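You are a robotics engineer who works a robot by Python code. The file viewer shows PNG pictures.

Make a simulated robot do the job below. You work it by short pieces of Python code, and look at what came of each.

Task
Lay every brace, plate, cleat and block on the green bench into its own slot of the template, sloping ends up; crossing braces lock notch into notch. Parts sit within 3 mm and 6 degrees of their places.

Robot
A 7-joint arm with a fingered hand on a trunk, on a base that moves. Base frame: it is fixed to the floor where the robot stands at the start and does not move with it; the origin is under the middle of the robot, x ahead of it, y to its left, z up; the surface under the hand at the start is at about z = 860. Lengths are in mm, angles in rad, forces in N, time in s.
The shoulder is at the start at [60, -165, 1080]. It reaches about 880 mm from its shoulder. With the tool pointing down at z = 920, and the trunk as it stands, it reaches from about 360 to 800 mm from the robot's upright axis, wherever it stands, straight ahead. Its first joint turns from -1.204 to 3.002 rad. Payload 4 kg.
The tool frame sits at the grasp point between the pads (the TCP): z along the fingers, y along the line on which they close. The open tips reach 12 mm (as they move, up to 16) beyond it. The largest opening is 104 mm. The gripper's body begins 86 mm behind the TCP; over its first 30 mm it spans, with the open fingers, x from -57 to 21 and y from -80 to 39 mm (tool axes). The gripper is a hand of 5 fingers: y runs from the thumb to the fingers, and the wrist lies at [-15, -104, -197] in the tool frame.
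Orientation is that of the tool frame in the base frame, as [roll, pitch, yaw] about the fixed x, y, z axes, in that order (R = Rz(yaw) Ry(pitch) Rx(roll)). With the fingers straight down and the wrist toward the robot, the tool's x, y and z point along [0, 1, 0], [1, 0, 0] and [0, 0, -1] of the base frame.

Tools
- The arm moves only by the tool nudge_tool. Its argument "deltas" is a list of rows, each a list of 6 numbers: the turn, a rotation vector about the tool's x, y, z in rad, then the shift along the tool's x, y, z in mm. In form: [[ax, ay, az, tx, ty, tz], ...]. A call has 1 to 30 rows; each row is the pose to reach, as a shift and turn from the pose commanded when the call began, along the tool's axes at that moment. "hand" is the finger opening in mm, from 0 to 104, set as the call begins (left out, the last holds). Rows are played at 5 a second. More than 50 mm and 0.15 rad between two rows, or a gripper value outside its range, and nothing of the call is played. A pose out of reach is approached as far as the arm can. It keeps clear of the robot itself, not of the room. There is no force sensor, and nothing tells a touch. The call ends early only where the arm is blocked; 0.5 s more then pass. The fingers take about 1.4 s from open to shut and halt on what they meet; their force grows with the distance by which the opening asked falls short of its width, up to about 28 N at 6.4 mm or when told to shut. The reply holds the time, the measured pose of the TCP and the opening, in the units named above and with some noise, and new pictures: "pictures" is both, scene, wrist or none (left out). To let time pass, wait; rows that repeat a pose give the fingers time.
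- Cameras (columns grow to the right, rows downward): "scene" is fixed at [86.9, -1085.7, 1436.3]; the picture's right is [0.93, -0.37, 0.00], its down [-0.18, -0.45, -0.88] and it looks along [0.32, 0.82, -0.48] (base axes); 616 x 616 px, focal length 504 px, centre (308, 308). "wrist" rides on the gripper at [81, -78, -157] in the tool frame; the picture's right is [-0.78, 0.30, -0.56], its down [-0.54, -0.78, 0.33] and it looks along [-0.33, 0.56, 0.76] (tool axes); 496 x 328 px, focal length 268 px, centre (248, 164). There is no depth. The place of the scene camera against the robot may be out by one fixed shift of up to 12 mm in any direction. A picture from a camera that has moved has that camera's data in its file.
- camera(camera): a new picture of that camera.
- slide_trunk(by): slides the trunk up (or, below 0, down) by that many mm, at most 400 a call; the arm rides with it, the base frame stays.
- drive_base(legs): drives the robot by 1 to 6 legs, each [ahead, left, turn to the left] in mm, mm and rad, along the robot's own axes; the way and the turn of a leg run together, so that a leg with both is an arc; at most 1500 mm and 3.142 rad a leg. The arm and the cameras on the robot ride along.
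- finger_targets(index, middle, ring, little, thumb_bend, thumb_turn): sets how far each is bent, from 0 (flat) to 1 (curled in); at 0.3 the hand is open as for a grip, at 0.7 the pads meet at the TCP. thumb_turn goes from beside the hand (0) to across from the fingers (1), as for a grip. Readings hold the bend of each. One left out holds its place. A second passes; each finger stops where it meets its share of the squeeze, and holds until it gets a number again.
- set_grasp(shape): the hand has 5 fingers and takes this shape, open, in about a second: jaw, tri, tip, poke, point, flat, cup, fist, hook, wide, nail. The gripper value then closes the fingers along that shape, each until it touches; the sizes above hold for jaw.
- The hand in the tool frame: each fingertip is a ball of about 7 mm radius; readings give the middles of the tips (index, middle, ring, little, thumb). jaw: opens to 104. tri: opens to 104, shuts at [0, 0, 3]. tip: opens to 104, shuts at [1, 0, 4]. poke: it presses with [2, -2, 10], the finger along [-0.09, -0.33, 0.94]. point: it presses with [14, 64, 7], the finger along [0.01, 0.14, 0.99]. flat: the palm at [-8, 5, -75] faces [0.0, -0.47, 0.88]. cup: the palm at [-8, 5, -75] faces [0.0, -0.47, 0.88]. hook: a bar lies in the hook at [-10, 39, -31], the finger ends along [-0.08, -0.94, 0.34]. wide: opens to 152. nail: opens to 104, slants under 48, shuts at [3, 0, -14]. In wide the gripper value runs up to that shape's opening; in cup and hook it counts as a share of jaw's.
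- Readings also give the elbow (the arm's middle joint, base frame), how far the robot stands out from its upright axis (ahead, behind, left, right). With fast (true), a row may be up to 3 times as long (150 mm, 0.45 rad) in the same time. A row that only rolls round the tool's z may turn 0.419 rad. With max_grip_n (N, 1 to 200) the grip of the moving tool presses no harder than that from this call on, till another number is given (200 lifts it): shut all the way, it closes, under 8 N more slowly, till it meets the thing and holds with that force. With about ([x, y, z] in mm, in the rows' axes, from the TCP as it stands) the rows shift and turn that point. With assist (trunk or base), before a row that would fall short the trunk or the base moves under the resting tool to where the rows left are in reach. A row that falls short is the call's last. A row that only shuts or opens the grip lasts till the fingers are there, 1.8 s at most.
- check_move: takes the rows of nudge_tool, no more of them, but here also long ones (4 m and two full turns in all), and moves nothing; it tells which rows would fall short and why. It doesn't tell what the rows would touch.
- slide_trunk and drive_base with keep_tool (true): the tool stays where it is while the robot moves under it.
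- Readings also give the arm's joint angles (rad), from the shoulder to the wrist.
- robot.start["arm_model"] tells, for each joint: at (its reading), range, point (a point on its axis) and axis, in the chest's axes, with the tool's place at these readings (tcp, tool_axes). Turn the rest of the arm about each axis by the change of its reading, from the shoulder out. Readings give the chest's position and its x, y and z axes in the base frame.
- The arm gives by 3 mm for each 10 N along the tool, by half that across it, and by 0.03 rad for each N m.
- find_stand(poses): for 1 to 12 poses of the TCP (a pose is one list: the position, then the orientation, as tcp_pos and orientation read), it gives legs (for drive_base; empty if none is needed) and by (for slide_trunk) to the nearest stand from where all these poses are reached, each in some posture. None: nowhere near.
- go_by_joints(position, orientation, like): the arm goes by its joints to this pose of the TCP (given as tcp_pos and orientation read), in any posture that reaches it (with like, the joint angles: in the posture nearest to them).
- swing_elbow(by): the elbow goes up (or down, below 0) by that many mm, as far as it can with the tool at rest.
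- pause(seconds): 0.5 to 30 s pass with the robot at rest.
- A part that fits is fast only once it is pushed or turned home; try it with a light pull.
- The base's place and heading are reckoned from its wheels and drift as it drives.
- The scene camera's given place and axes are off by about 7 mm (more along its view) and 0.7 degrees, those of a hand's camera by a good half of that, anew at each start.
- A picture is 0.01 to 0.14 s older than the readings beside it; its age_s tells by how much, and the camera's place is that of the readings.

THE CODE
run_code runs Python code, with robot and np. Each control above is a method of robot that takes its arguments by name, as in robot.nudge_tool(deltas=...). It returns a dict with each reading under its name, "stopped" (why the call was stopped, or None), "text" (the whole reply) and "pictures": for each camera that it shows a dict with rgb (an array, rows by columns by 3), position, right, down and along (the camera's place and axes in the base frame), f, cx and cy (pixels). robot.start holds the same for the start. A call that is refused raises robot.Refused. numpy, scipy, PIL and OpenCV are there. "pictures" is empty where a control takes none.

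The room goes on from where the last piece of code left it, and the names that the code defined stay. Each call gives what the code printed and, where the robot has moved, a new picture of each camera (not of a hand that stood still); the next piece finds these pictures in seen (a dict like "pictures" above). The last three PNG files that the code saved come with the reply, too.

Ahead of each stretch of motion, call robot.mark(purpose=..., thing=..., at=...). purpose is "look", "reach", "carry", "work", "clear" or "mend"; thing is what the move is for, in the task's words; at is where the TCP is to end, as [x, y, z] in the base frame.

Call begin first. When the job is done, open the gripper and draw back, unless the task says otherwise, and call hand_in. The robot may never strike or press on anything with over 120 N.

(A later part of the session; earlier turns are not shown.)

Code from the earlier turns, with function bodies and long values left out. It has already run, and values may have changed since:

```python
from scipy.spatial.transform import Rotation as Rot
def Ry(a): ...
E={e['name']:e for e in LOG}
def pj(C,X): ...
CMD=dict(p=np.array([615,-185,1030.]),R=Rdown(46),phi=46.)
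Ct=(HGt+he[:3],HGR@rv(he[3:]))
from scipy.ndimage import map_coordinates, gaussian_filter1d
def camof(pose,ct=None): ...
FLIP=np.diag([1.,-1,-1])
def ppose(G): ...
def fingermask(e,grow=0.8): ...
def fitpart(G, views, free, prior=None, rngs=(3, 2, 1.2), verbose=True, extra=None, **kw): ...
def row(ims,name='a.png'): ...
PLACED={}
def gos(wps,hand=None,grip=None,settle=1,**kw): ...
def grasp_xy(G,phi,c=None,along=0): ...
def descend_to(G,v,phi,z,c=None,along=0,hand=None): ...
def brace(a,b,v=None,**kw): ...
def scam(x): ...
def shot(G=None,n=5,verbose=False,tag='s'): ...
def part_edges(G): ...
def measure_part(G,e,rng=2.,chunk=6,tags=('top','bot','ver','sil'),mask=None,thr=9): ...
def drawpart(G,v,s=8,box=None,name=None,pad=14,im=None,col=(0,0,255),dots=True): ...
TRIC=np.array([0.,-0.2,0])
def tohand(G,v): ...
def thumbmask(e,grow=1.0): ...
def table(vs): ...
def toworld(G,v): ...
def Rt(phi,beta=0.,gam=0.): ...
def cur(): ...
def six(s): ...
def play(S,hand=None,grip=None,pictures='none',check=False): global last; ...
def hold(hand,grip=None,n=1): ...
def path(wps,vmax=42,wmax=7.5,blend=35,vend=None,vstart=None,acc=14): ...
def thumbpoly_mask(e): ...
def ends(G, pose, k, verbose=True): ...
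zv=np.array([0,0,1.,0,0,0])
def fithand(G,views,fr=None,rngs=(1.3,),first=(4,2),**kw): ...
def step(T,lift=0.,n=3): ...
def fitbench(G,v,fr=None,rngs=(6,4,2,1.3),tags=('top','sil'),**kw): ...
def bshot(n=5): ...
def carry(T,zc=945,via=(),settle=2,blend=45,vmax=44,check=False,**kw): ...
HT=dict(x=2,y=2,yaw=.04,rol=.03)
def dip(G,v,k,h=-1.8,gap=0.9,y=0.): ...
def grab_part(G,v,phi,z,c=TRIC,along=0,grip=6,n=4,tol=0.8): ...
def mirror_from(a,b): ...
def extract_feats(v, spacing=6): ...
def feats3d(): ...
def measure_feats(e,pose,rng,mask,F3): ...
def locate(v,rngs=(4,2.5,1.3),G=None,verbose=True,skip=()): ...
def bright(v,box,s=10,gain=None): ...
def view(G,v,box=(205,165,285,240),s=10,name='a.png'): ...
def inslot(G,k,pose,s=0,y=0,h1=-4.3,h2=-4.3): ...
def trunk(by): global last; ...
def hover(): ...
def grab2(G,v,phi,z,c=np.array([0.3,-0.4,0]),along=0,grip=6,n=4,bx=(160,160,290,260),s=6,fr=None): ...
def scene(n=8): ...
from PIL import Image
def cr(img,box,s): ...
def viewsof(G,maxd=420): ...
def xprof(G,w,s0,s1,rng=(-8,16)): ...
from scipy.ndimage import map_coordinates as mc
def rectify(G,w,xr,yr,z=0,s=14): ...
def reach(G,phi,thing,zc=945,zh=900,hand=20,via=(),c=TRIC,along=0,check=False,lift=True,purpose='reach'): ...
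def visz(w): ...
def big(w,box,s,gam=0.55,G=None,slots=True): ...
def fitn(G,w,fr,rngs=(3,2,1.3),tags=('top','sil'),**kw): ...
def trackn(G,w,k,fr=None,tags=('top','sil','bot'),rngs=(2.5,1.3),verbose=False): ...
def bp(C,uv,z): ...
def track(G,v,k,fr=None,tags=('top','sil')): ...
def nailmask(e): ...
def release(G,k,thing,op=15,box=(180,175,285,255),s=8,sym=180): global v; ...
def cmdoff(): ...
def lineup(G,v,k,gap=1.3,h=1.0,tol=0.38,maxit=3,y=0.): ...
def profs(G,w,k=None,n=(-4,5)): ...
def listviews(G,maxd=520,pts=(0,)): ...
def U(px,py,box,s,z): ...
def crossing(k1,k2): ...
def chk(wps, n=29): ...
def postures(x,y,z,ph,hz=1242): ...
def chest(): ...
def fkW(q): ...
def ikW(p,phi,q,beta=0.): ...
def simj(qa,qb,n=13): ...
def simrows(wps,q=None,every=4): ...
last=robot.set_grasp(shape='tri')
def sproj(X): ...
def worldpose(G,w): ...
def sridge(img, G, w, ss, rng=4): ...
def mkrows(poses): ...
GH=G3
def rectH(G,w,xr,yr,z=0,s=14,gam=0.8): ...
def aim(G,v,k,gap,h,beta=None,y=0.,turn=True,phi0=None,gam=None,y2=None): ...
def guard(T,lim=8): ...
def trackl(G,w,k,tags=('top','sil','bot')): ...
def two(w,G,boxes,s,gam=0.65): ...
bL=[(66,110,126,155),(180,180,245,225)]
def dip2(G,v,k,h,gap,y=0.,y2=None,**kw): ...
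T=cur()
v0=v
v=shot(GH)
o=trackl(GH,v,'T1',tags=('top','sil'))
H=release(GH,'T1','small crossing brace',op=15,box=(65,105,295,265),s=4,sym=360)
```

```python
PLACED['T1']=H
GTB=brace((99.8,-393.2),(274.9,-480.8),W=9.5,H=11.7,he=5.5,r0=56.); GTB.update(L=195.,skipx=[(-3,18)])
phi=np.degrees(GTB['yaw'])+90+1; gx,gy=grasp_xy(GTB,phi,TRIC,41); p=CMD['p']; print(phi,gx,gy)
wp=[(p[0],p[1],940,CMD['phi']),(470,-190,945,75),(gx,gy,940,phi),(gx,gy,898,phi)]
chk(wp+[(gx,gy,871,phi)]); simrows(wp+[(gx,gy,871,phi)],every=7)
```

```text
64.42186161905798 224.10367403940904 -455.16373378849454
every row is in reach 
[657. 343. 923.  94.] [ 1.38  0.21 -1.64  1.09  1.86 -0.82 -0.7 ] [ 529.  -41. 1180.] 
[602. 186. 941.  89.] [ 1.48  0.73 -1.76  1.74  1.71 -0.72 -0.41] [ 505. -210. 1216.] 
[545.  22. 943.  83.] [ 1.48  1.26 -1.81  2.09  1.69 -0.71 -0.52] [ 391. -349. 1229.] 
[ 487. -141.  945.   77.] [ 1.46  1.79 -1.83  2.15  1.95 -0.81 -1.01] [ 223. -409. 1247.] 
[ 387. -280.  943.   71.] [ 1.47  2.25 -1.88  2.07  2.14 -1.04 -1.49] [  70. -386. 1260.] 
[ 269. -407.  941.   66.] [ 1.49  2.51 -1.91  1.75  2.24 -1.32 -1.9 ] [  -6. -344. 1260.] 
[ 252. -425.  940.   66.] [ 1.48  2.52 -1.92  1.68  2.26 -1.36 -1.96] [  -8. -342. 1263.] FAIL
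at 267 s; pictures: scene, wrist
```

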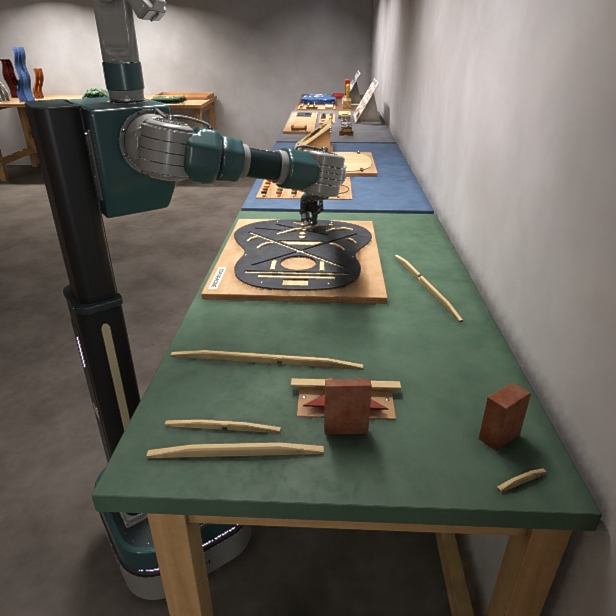

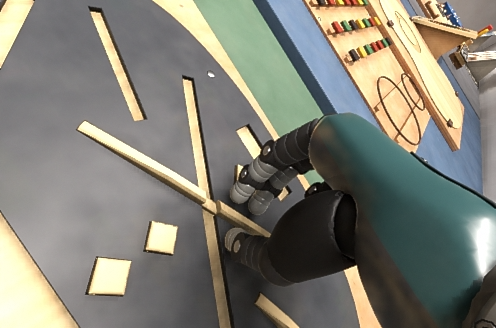

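```python
robot.mark(purpose='reach',thing='small crossing brace',at=[float(gx),float(gy),872.])
gos(wp,hand=21,blend=45,vmax=46,acc=16,vstart=8); v=hover(); print(cmdoff())
m=thumbmask(E[v])&fingermask(E[v])
fitpart(GTB,[v],dict(x=6,y=6,yaw=.05),rngs=(7,4,2,1.3),chunk=5,thr=6,tags=('top','sil'),mask=m)
G=dict(GTB); fitpart(G,[v],dict(x=3,y=3,yaw=.02,H=2,he=1.5,r0=12,W=.15),rngs=(2,1.3,1.3),chunk=4,thr=5,tags=('top','sil','bot'),mask=m)
bl=(25,95,290,270); drawpart(G,v,6,bl,'a.png',im=bright(v,bl,6))
```

```text
t 273.1 tcp [ 222.5 -456.3  899.4] phi 64.41 z-ax [ 0.001  0.001 -1.   ] open 20.6 stopped None
  q [1.527, 2.505, -2.018, 1.552, 2.251, -1.351, -2.073] elbow [-9.5, -347.4, 1243.8] chest [94.5, 66.9, 1241.3]
offset [-1.2 -0.5  1.5]
[-1.00067368  0.26722314  0.08      ]
n 38 med 0.07 out 0 | x 188.06(0.10) y -436.47(0.06) yaw -26.32(0.04)deg
n 87 med 0.03 out 0 | x 188.19(0.09) y -436.76(0.12) yaw -26.26(0.03)deg H 12.22(0.35) he 6.39(0.38) r0 57.97(1.78) W 9.53(0.14)
at 273 s; pictures: scene, wrist, a.png
```

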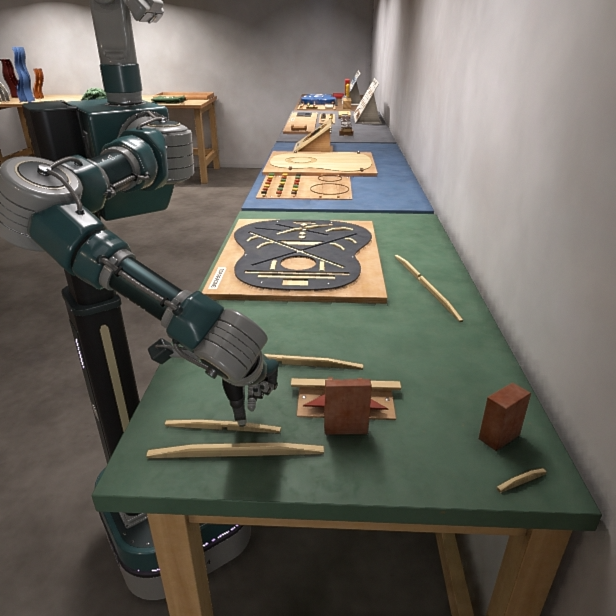

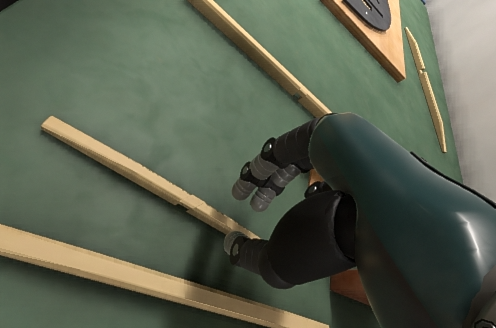

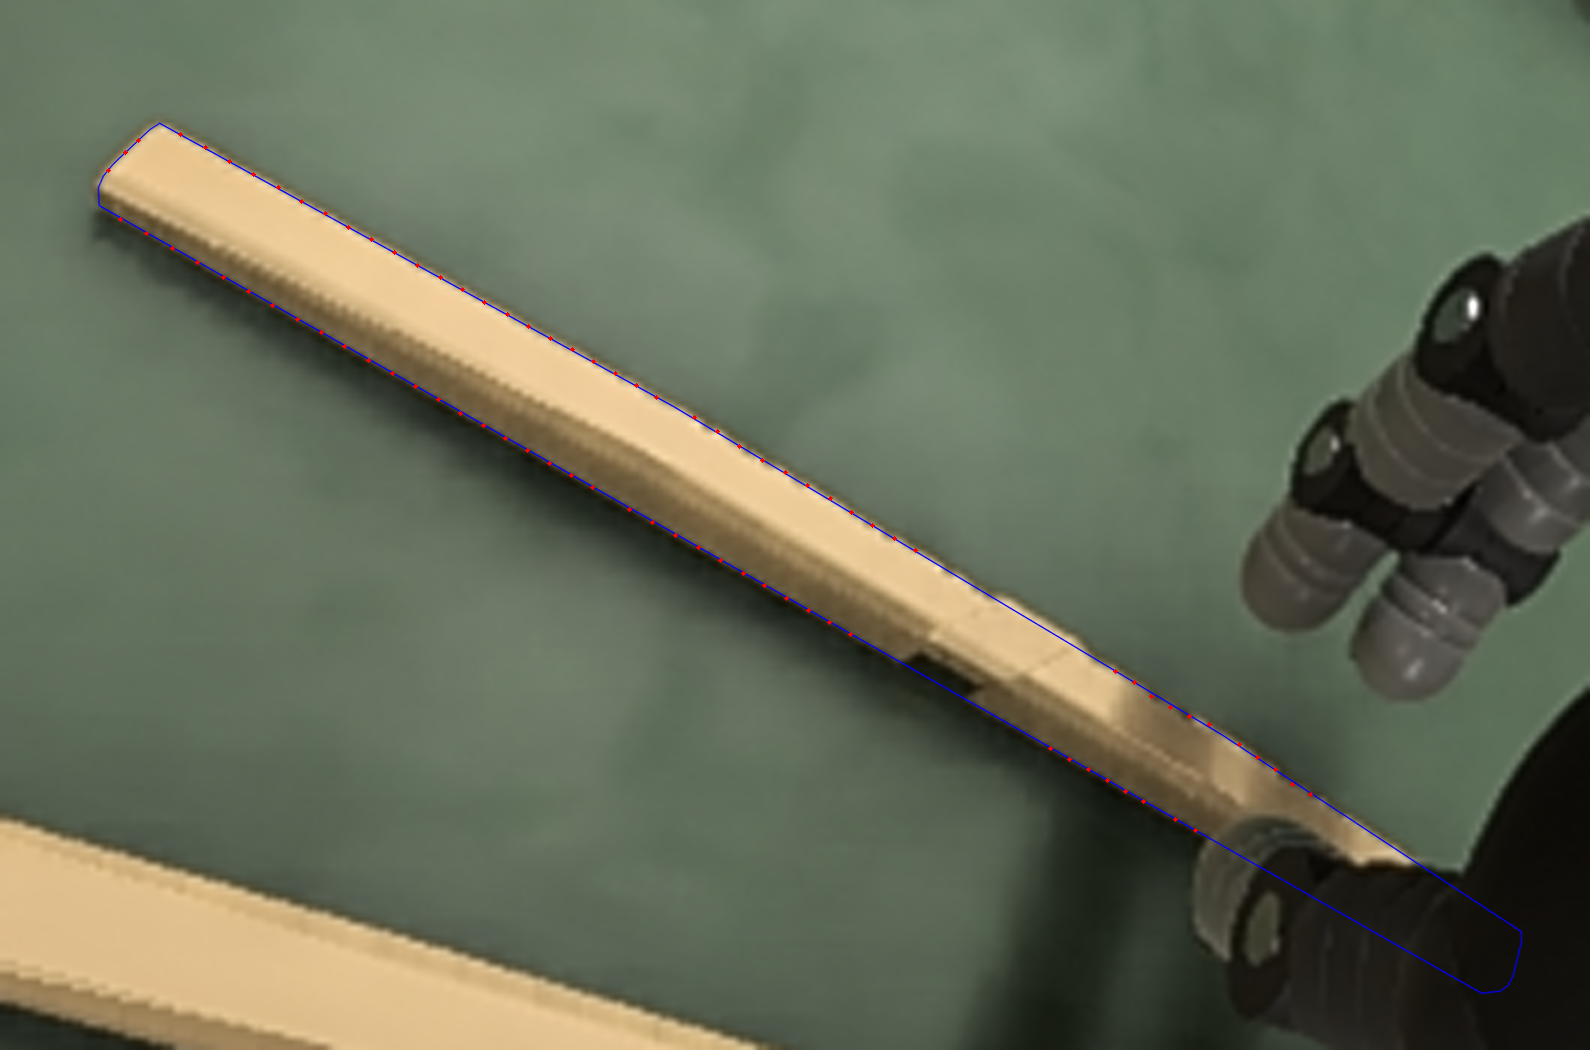

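```python
GTB=G; GTB.pop('_ms',None); vTB=v
Image.fromarray(rectify(GTB,v,(-30,40),(-8,12),z=0,s=20)).save('b.png')
phi=np.degrees(GTB['yaw'])+90+1
descend_to(GTB,v,phi,870.7,c=np.array([0.,-0.6,0]),along=41); v1=bshot(); print(E[v1]['pose'][0],CMD['p'])
G1=dict(GTB); fitbench(G1,v1,rngs=(3,2,1.3)); Gt=tohand(G1,v1); print({k:np.round(Gt[k],3) for k in('x','y','z','yaw')})
hold(0,6,n=5); v2=bshot(); print(E[v2]['pose'][0])
GH=tohand(G1,v2); GH['z']=11.5; fithand(GH,[v2],HT); print({k:np.round(GH[k],3) for k in('x','y','z','yaw','pit','rol')})
bl=(25,80,290,260); row([drawpart(G1,v1,3,bl,None,im=bright(v1,bl,3)),drawpart(GH,v2,3,bl,None,im=bright(v2,bl,3))],'a.png')
```

```text
t 274.1 tcp [ 224.2 -455.   872.4] phi 64.35 z-ax [ 0.  0. -1.] open 20.8 stopped None
  q [1.587, 2.48, -2.091, 1.513, 2.227, -1.318, -2.094] elbow [-2.3, -353.1, 1233.3] chest [95.3, 67.5, 1241.7]
[ 225.62847384 -455.01849898  872.48519518] [ 226.44542155 -453.86825456  870.7       ]
n 56 med 0.06 out 0 | x 188.25(0.05) y -436.96(0.04) yaw -26.24(0.03)deg
{'x': np.float64(41.516), 'y': np.float64(0.121), 'z': np.float64(12.084), 'yaw': np.float64(3.13)}
t 275.6 open 0.5 tips [[8.5, 5.9, 4.2], [-7.0, 5.5, 4.2], [-0.2, -14.0, 3.9]]
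[ 225.57439838 -455.64232428  872.47198641]
n 54 med 0.27 out 9 | x 41.56(0.07) y 2.51(0.08) yaw 182.91(0.05)deg rol 3.54(1.02)deg
{'x': np.float64(41.564), 'y': np.float64(2.507), 'z': np.float64(11.5), 'yaw': np.float64(3.192), 'pit': np.float64(-0.0), 'rol': np.float64(0.062)}
at 276 s; pictures: scene, wrist, b.png, a.png
```

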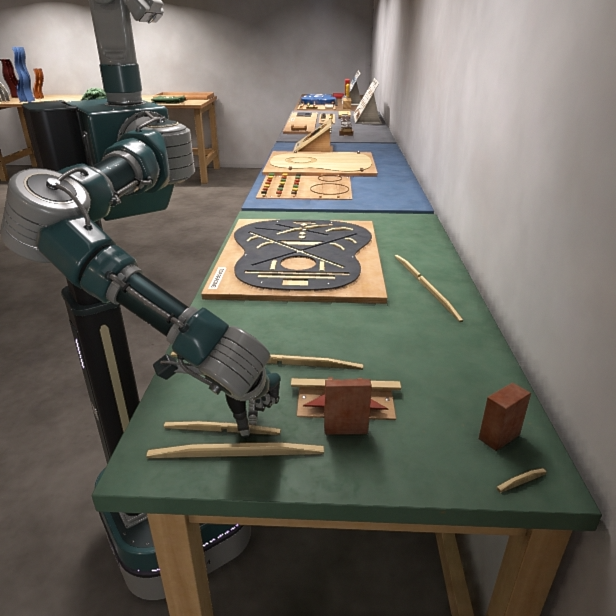

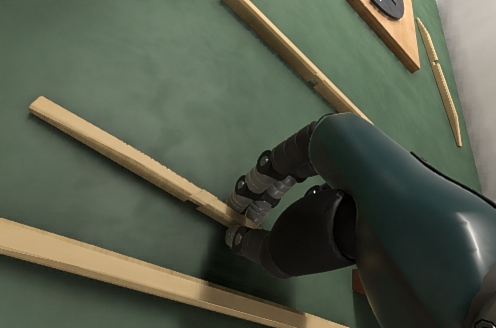

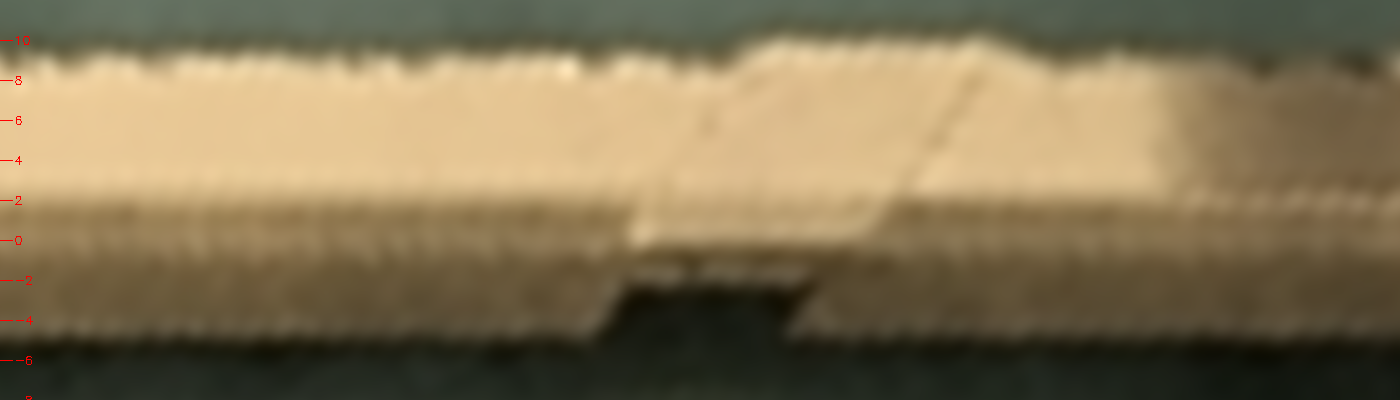

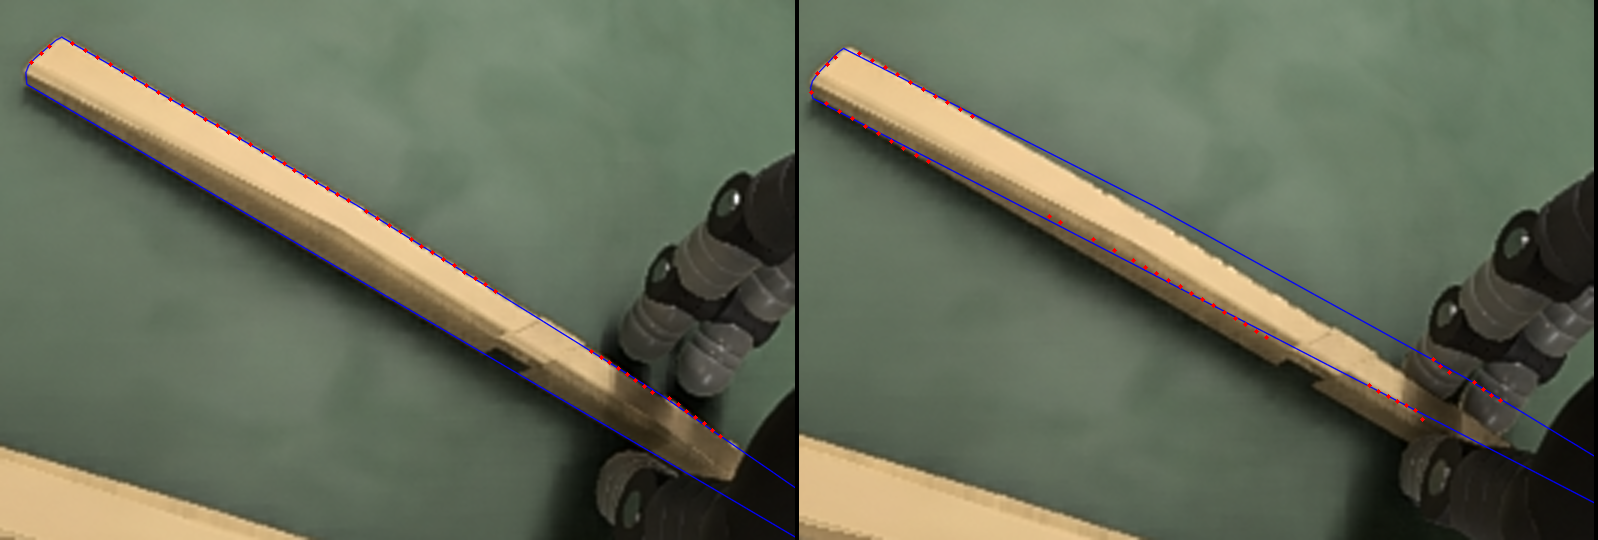

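```python
T=cur()+1.3*zv; play([T,T,T,T]); v2=bshot(); print(last['fingertips'],last['opening'],E[v2]['pose'][0],CMD['p'])
def refind(G,w,ys=np.arange(-6,6.1,1.),yaws=np.radians(np.arange(-4,4.1,.5)),mask=None):
    # coarse search for y and yaw by the brightness inside the top face
    e=E[w]; img=e['pic']['rgb'].astype(float); f=img[...,0]-img[...,2]; best=None
    ss=np.linspace(-G['L']/2+3,G['L']/2-3,50); hh=np.minimum(G['H'],G['he']+(G['H']-G['he'])*(G['L']/2-np.abs(ss))/G['r0'])
    C=Ct if G.get('hand') else camof(e['pose']); mk=(thumbmask(e)&fingermask(e)) if mask is None else mask
    for dy in ys:
        for da in yaws:
            Q=dict(G); Q['yaw']=G['yaw']+da; p,R=ppose(Q); p=p+R[:,1]*dy
            if G.get('hand'): p=p+(R[:,0]-ppose(G)[1][:,0])*(p@R[:,0])*0
            sc=0
            for yy,zz,sg in ((-.3,1,1),(.3,1,1),(0,1,1),(-.42,0.15,1),(.42,0.15,0)):
                if sg==0: continue
                for side in ((1,) if zz==1 else (np.sign((C[0]-p)@R[:,1])*-1,)):
                    X=p+np.c_[ss,np.full(50,yy*G['W']*side),hh*zz]@R.T; uv=pj(C,X)-0.5; ok=mc(mk,[uv[:,1],uv[:,0]],order=0)>0
                    sc+=(np.minimum(mc(f,[uv[:,1],uv[:,0]],order=1),35)*ok).sum()
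            if best is None or sc>best[0]: best=(sc,p,Q['yaw'])
    p=best[1]; G.update(x=p[0],y=p[1],yaw=best[2]); return G
GH=tohand(G1,v2); GH['z']=11.7; refind(GH,v2); print({k:np.round(GH[k],3) for k in('x','y','z','yaw','pit','rol')})
fithand(GH,[v2],HT); print({k:np.round(GH[k],3) for k in('x','y','z','yaw','pit','rol')})
drawpart(GH,v2,5,bl,'a.png',im=bright(v2,bl,5))
```

```text
[[9.3, 7.2, 4.1], [-7.0, 5.5, 4.2], [-25.4, -5.2, -65.2], [-36.4, -5.4, -70.0], [-0.2, -14.0, 3.9]] 0.9 [ 225.52534978 -454.36253638  871.93774581] [ 226.44542155 -453.86825456  872.        ]
{'x': np.float64(41.175), 'y': np.float64(-3.316), 'z': np.float64(11.7), 'yaw': np.float64(3.128), 'pit': np.float64(-0.001), 'rol': np.float64(-0.001)}
n 96 med 0.04 out 1 | x 41.44(0.06) y -2.79(0.04) yaw 179.18(0.03)deg rol -0.98(0.32)deg
{'x': np.float64(41.441), 'y': np.float64(-2.793), 'z': np.float64(11.7), 'yaw': np.float64(3.127), 'pit': np.float64(-0.001), 'rol': np.float64(-0.017)}
at 277 s; pictures: scene, wrist, a.png
```

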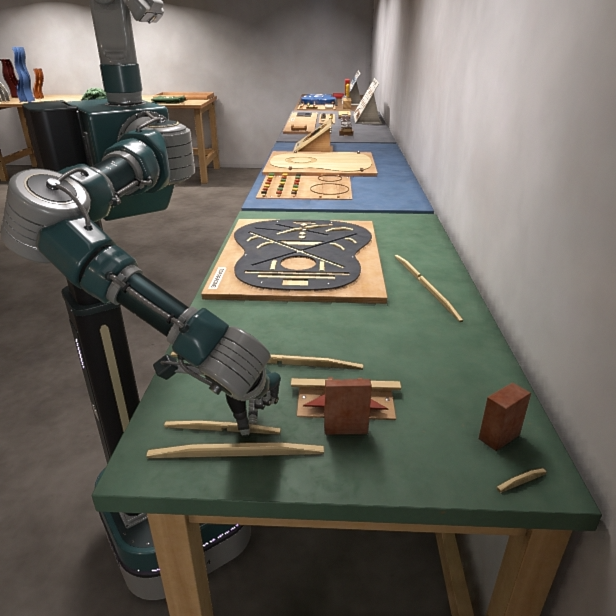

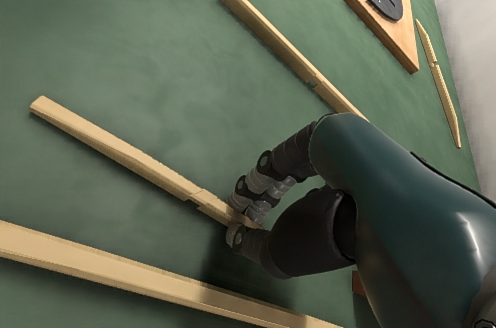

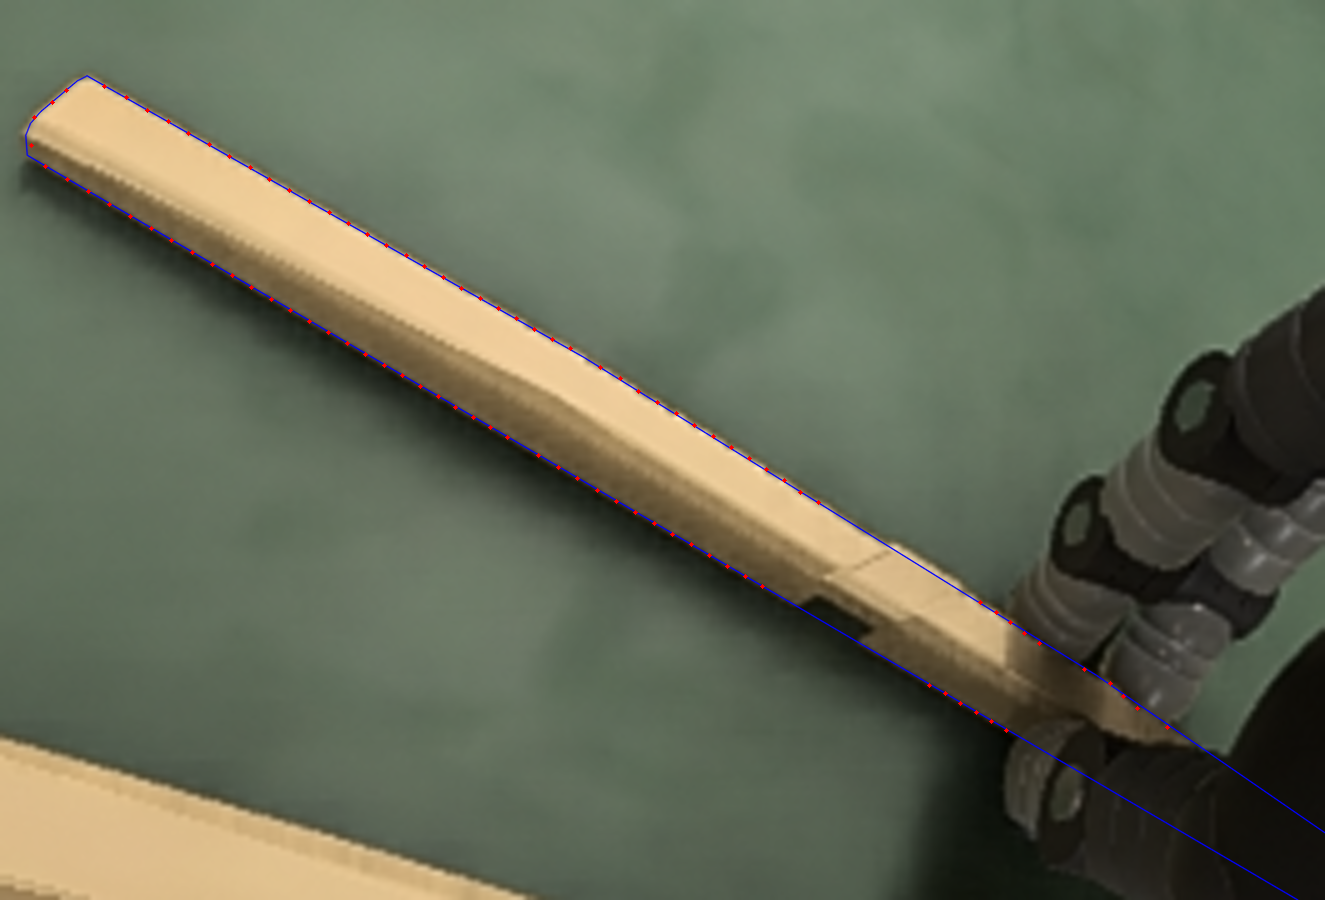

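```python
spb=scene(6); Gb=toworld(GH,v2)
robot.mark(purpose='carry',thing='small crossing brace',at=[652.,316.,899.])
T=cur(); play([T+3*zv,T+8*zv,T+13*zv,T+13*zv]); v3=bshot(); print(last['fingertips'],last['opening'],E[v3]['pose'][0]-CMD['p'])
G3=dict(GH); refind(G3,v3); fithand(G3,[v3],HT)
sp2=scene(6); ss=[-90,-75,-60,-45,-30,-15,75,90]
r0_=sridge(spb['rgb'],Gb,None,ss); r1_=sridge(sp2['rgb'],G3,v3,ss); print(np.round(r1_-r0_,1),np.polyfit(ss,r1_-r0_,1))
drawpart(G3,v3,5,bl,'a.png',im=bright(v3,bl,5))
Image.fromarray(np.vstack([cr(spb['rgb'],(160,402,290,442),12),cr(sp2['rgb'],(160,402,290,442),12)])).save('b.png')
```

```text
[[9.3, 7.2, 4.1], [-7.0, 5.5, 4.2], [-25.4, -5.2, -65.2], [-36.4, -5.4, -70.0], [-0.7, -13.2, 4.0]] 0.9 [-1.45466462 -0.6849149   0.65846412]
n 85 med 0.08 out 2 | x 41.62(0.06) y -2.72(0.08) yaw 179.13(0.04)deg rol -1.14(0.54)deg
[ 0.2 -0.2 -0.1 -0.4 -0.4 -0.   0.  -0.2] [ 0.00005593 -0.14009479]
at 278 s; pictures: scene, wrist, a.png, b.png
```

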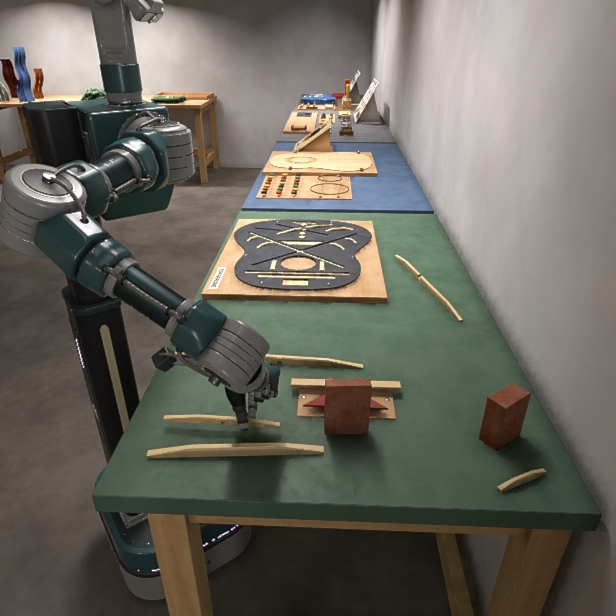

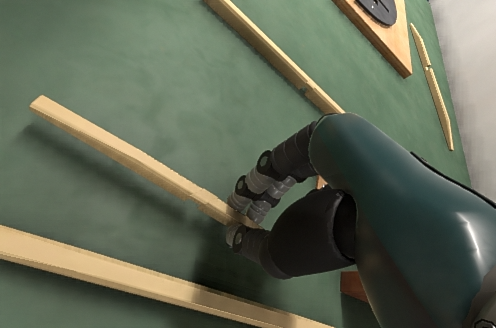

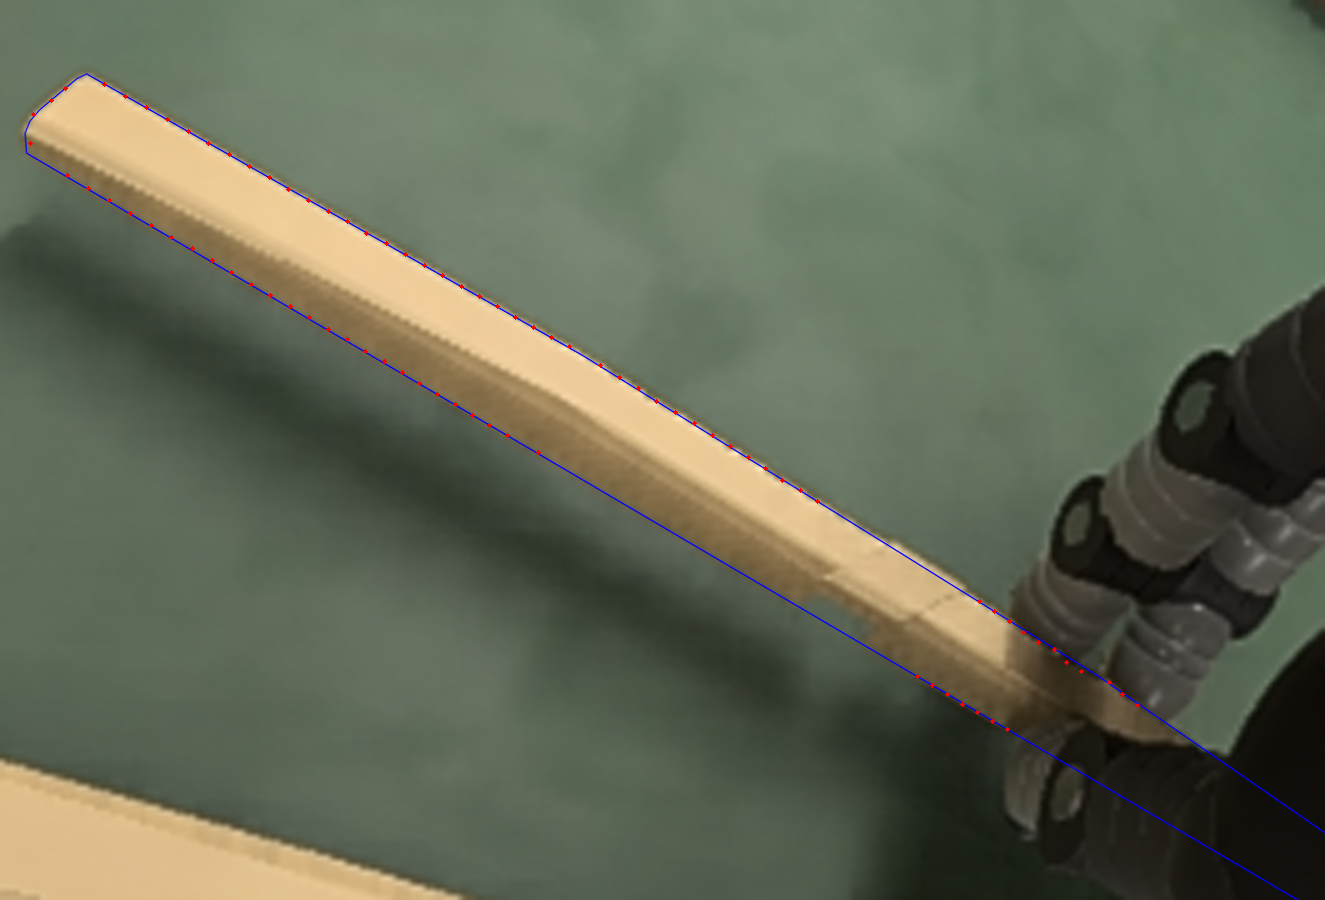

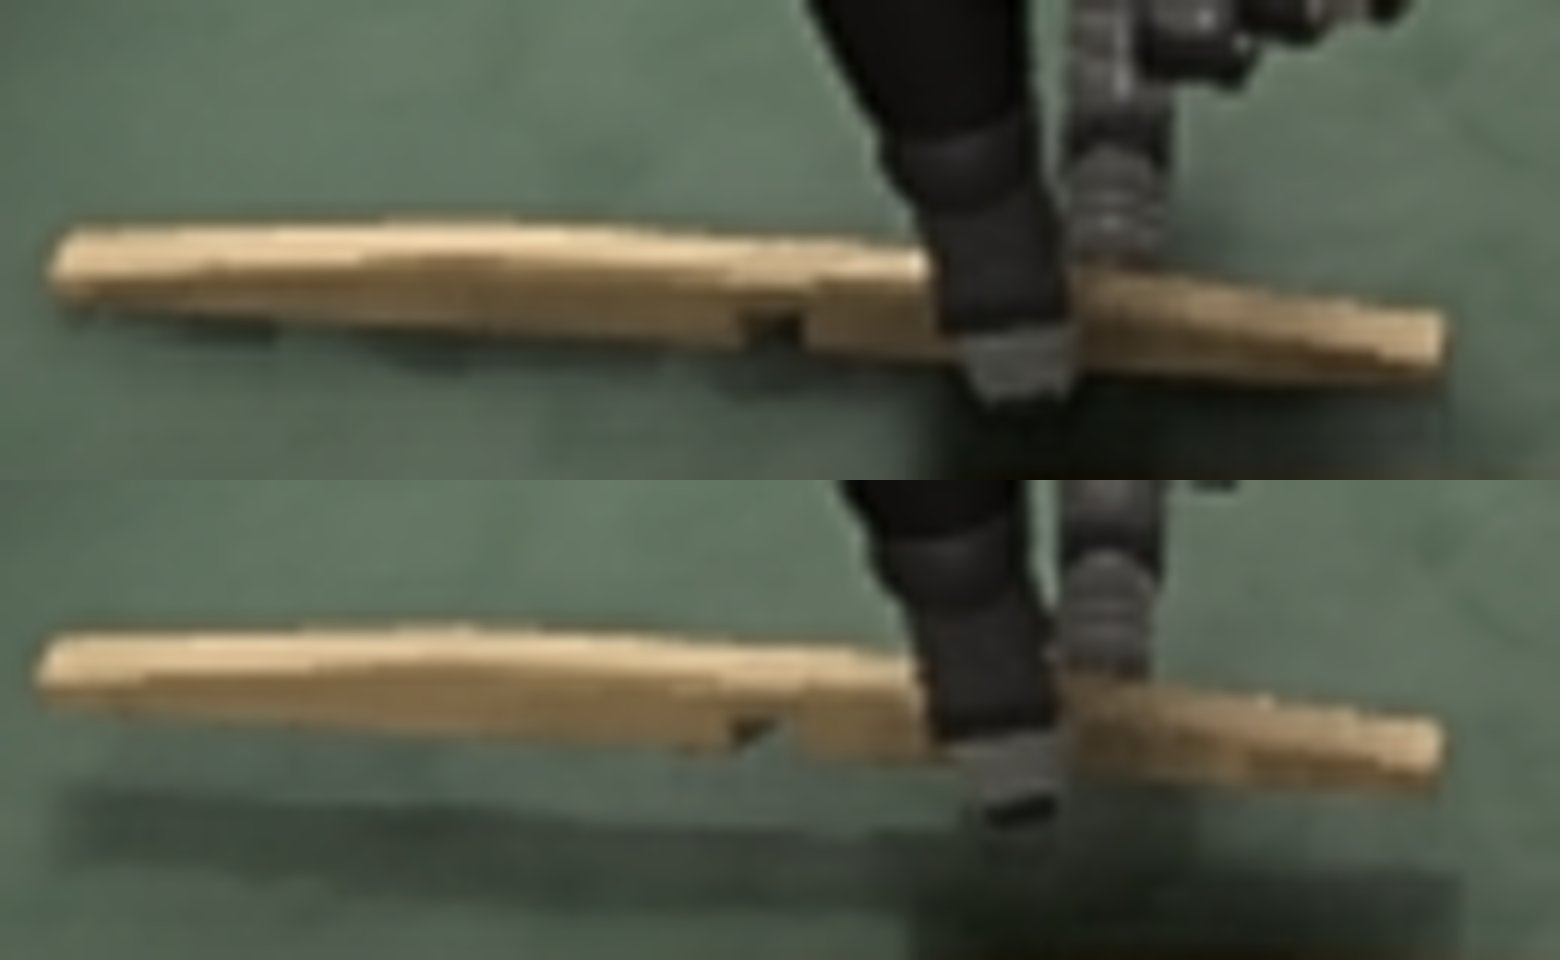

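```python
GH=G3; T=aim(GH,None,'T2',1.5,6.,3.,phi0=38); print(T); p=CMD['p']; D=T.copy(); D[2]=938
wp=[(p[0],p[1],940,CMD['phi']),(470,-190,945,58),D,T]
assert chk(wp)
gos(wp,settle=2,blend=40,vstart=8,acc=10,vmax=44); v=shot(GH,verbose=True); refind(GH,v); fithand(GH,[v],HT); o=ends(GH,E[v]['pose'],'T2')
bL=[(22,88,82,133),(165,175,230,220)]; two(v,GH,bL,12); print(last['fingertips'])
```

```text
[655.29021286 318.0450659  910.95541395  38.84116563   3.           0.        ]
every row is in reach 
t 283.9 tcp [654.2 317.7 911.9] phi 38.87 z-ax [ 0.036 -0.038 -0.999] open 1.3 stopped None
  q [1.251, 0.272, -1.529, 1.482, 0.726, -1.098, 0.916] elbow [517.8, -64.6, 1138.5] chest [98.1, 71.6, 1242.3]
s108 n 42 0 med 0.06 out 0 vs readings [-0.1 -0.  -0.6] [-0.1  0.4 -1. ] sd [0.09 0.06 0.17] | vs cmd [-1.03  0.33  0.42]
n 94 med 0.16 out 3 | x 39.21(0.06) y -3.15(0.10) yaw 179.81(0.04)deg rol 0.12(0.59)deg
T2 lead gap 3.00 y -2.00 h 6.73 | tail gap -1.54 y 0.17 h 16.74 | turn 0.64 roll -0.4
[[9.3, 7.2, 4.1], [-9.2, 5.4, 4.4], [-25.4, -4.4, -65.1], [-37.1, -6.0, -70.8], [-0.7, -13.2, 4.0]]
at 284 s; pictures: scene, wrist, a.png
```

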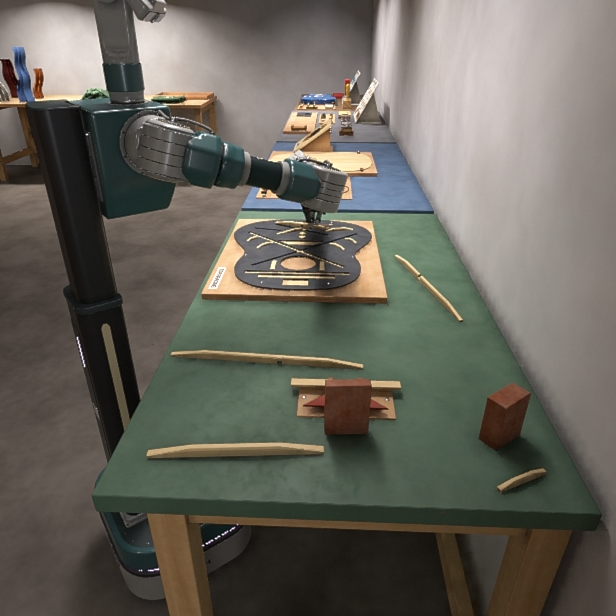

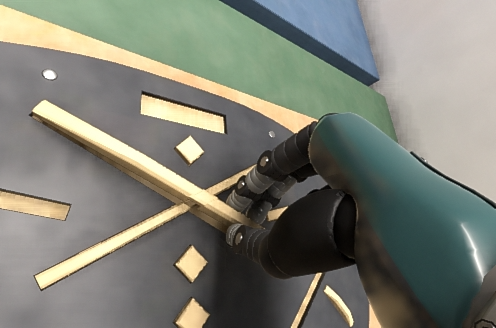

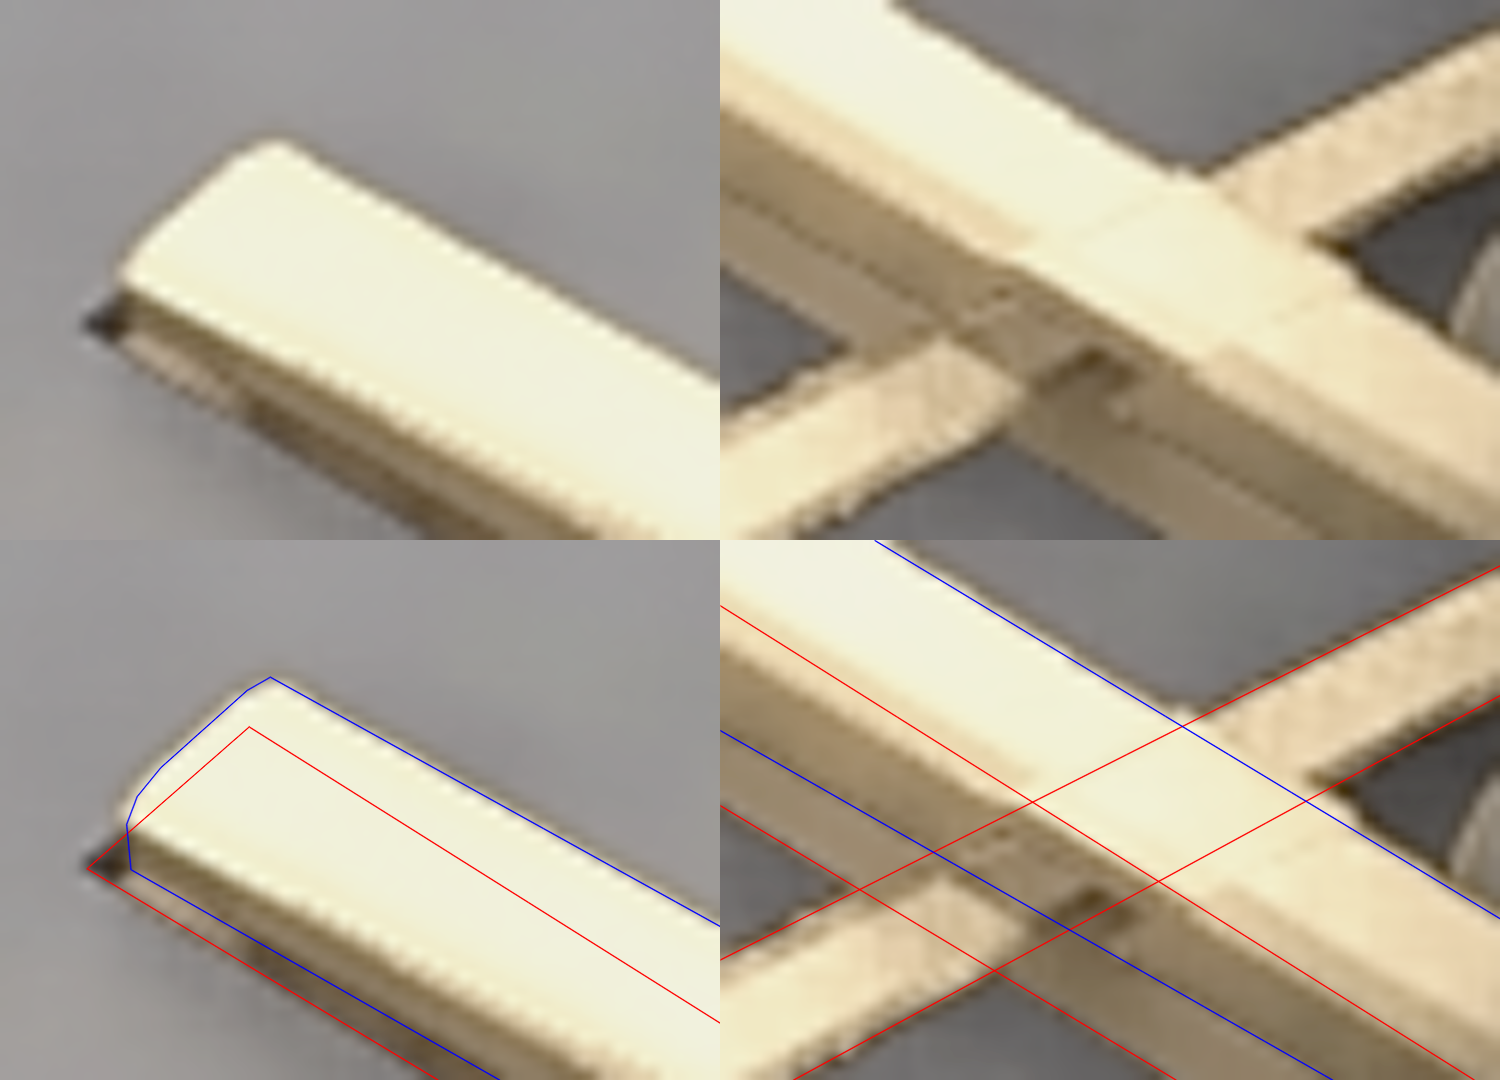

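```python
Gs={}
for w,Gq in ((v2,dict(GH,x=41.44,y=-2.79,yaw=3.127,rol=-0.017)),(v3,dict(GH,x=41.62,y=-2.72,yaw=3.126,rol=-0.02)),(v,dict(GH))):
    fithand(Gq,[w],HT); Gs[w]=Gq
Image.fromarray(np.vstack([np.hstack([rectH(Gs[w],w,(-102,-80),(-8,10),z=5,s=22),rectH(Gs[w],w,(-12,28),(-10,8),z=10,s=22)]) for w in Gs])).save('a.png')
```

```text
n 97 med 0.04 out 1 | x 41.44(0.06) y -2.79(0.04) yaw 179.18(0.03)deg rol -1.00(0.32)deg
n 85 med 0.08 out 2 | x 41.62(0.06) y -2.72(0.08) yaw 179.12(0.04)deg rol -1.16(0.54)deg
n 94 med 0.19 out 0 | x 39.21(0.06) y -3.08(0.10) yaw 179.82(0.05)deg rol 0.61(0.60)deg
at 284 s; pictures: a.png
```

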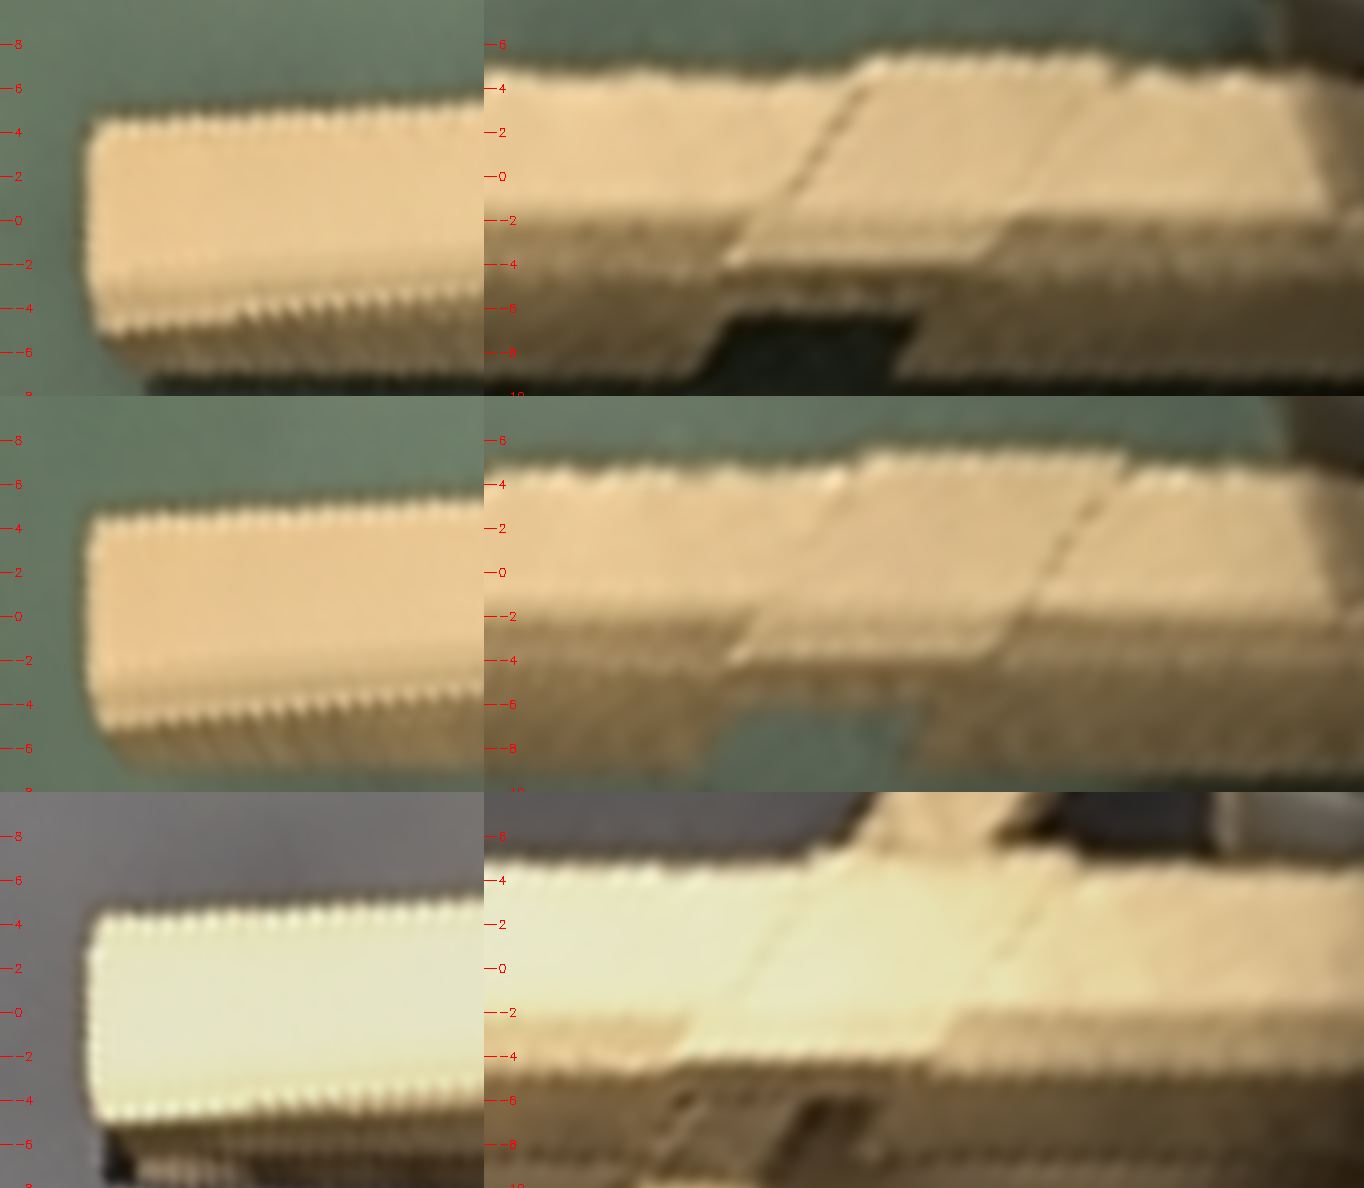

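```python
def strip(G,w,xs,ys,z):
    Gw=toworld(G,w) if G.get('hand') else G; C=camof(E[w]['pose']); p,R=ppose(Gw); X,Y=np.meshgrid(xs,ys)
    P=p+np.stack([X,Y,np.full_like(X,z)],-1)@R.T; uv=pj(C,P.reshape(-1,3)).reshape(X.shape+(2,))-0.5
    return mc(E[w]['pic']['rgb'][...,0].astype(float),[uv[...,1],uv[...,0]],order=3,mode='nearest').mean(0)
def notchx(G,w,x0,x1,ys,z,sg=(1,-1),rng=4.5):
    out=[]
    for xc,s in ((x0,sg[0]),(x1,sg[1])):
        xs=np.arange(xc-rng,xc+rng,0.05); g=s*gaussian_filter1d(strip(G,w,xs,ys,z),6,order=1,mode='nearest'); i=g.argmax(); a=slice(max(i-14,0),i+15); wt=np.clip(g[a]-0.5*g[i],0,None); out.append(wt@xs[a]/wt.sum())
    return np.array(out)
NT=dict(x0=-0.3,x1=11.5,ys=np.linspace(-3.3,-2.5,4),z=10)
ref=notchx(Gs[v2],v2,**NT); print(ref,notchx(Gs[v3],v3,**NT),notchx(Gs[v],v,**NT))
def droop(G,d):
    # turn the held brace about the pinch so that its leading end sinks by d
    p,R=ppose(G); lead=abs(p[0])+G['L']/2; Q=Ry(-d/lead); piv=np.array([0,p[1],4.]); p2=piv+Q@(p-piv); R2=Q@R
    if (Q@np.array([1.,0,0]))[2]*d<0: Q=Q.T; p2=piv+Q@(p-piv); R2=Q@R
    y,pt,rl=Rot.from_matrix(FLIP@R2).as_euler('ZYX'); y+=2*np.pi*np.round((G['yaw']-y)/2/np.pi); H=dict(G); H.update(x=p2[0],y=p2[1],z=p2[2],yaw=y,pit=pt,rol=rl); return H
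def trackp(G,w,k,ref,NT,tags=('top','sil'),fr=None,verbose=True,sgn=1):
    fr=fr or dict(x=3,y=2,yaw=.03)
    def ev(d):
        Q=droop(G,d); fithand(Q,[w],fr,first=(4,2),rngs=(1.3,),tags=tags,verbose=False); return Q,(notchx(Q,w,**NT)-ref).mean()
    Q0,e0=ev(0.); d1=-e0/0.4*sgn
    if abs(d1)>0.15:
        Q1,e1=ev(d1); d2=d1*e0/(e0-e1); Q0,e2=ev(d2)
    else: d2=0; e2=e0
    G.update(Q0); print('droop %.1f (rest %.2f) in hand'%(d2,e2),[round(float(G[q]),2) for q in 'xyz'],'yaw %.2f pit %.2f rol %.1f'%tuple(np.degrees([G['yaw'],G['pit'],G['rol']]))); return ends(G,E[w]['pose'],k)
GH['rol']=-0.01
o=trackp(GH,v,'T2',ref,NT,tags=('top','sil','bot')); two(v,GH,bL,12)
```

```text
[-0.55631741 11.19257575] [-0.25305125 11.4490139 ] [-2.90161526  8.98085965]
droop 4.7 (rest -0.02) in hand [40.68, -2.61, 13.05] yaw 178.87 pit -2.02 rol -0.6
T2 lead gap 1.81 y 0.15 h 1.94 | tail gap 0.11 y -0.92 h 18.68 | turn -0.32 roll 0.3
at 284 s; pictures: a.png
```

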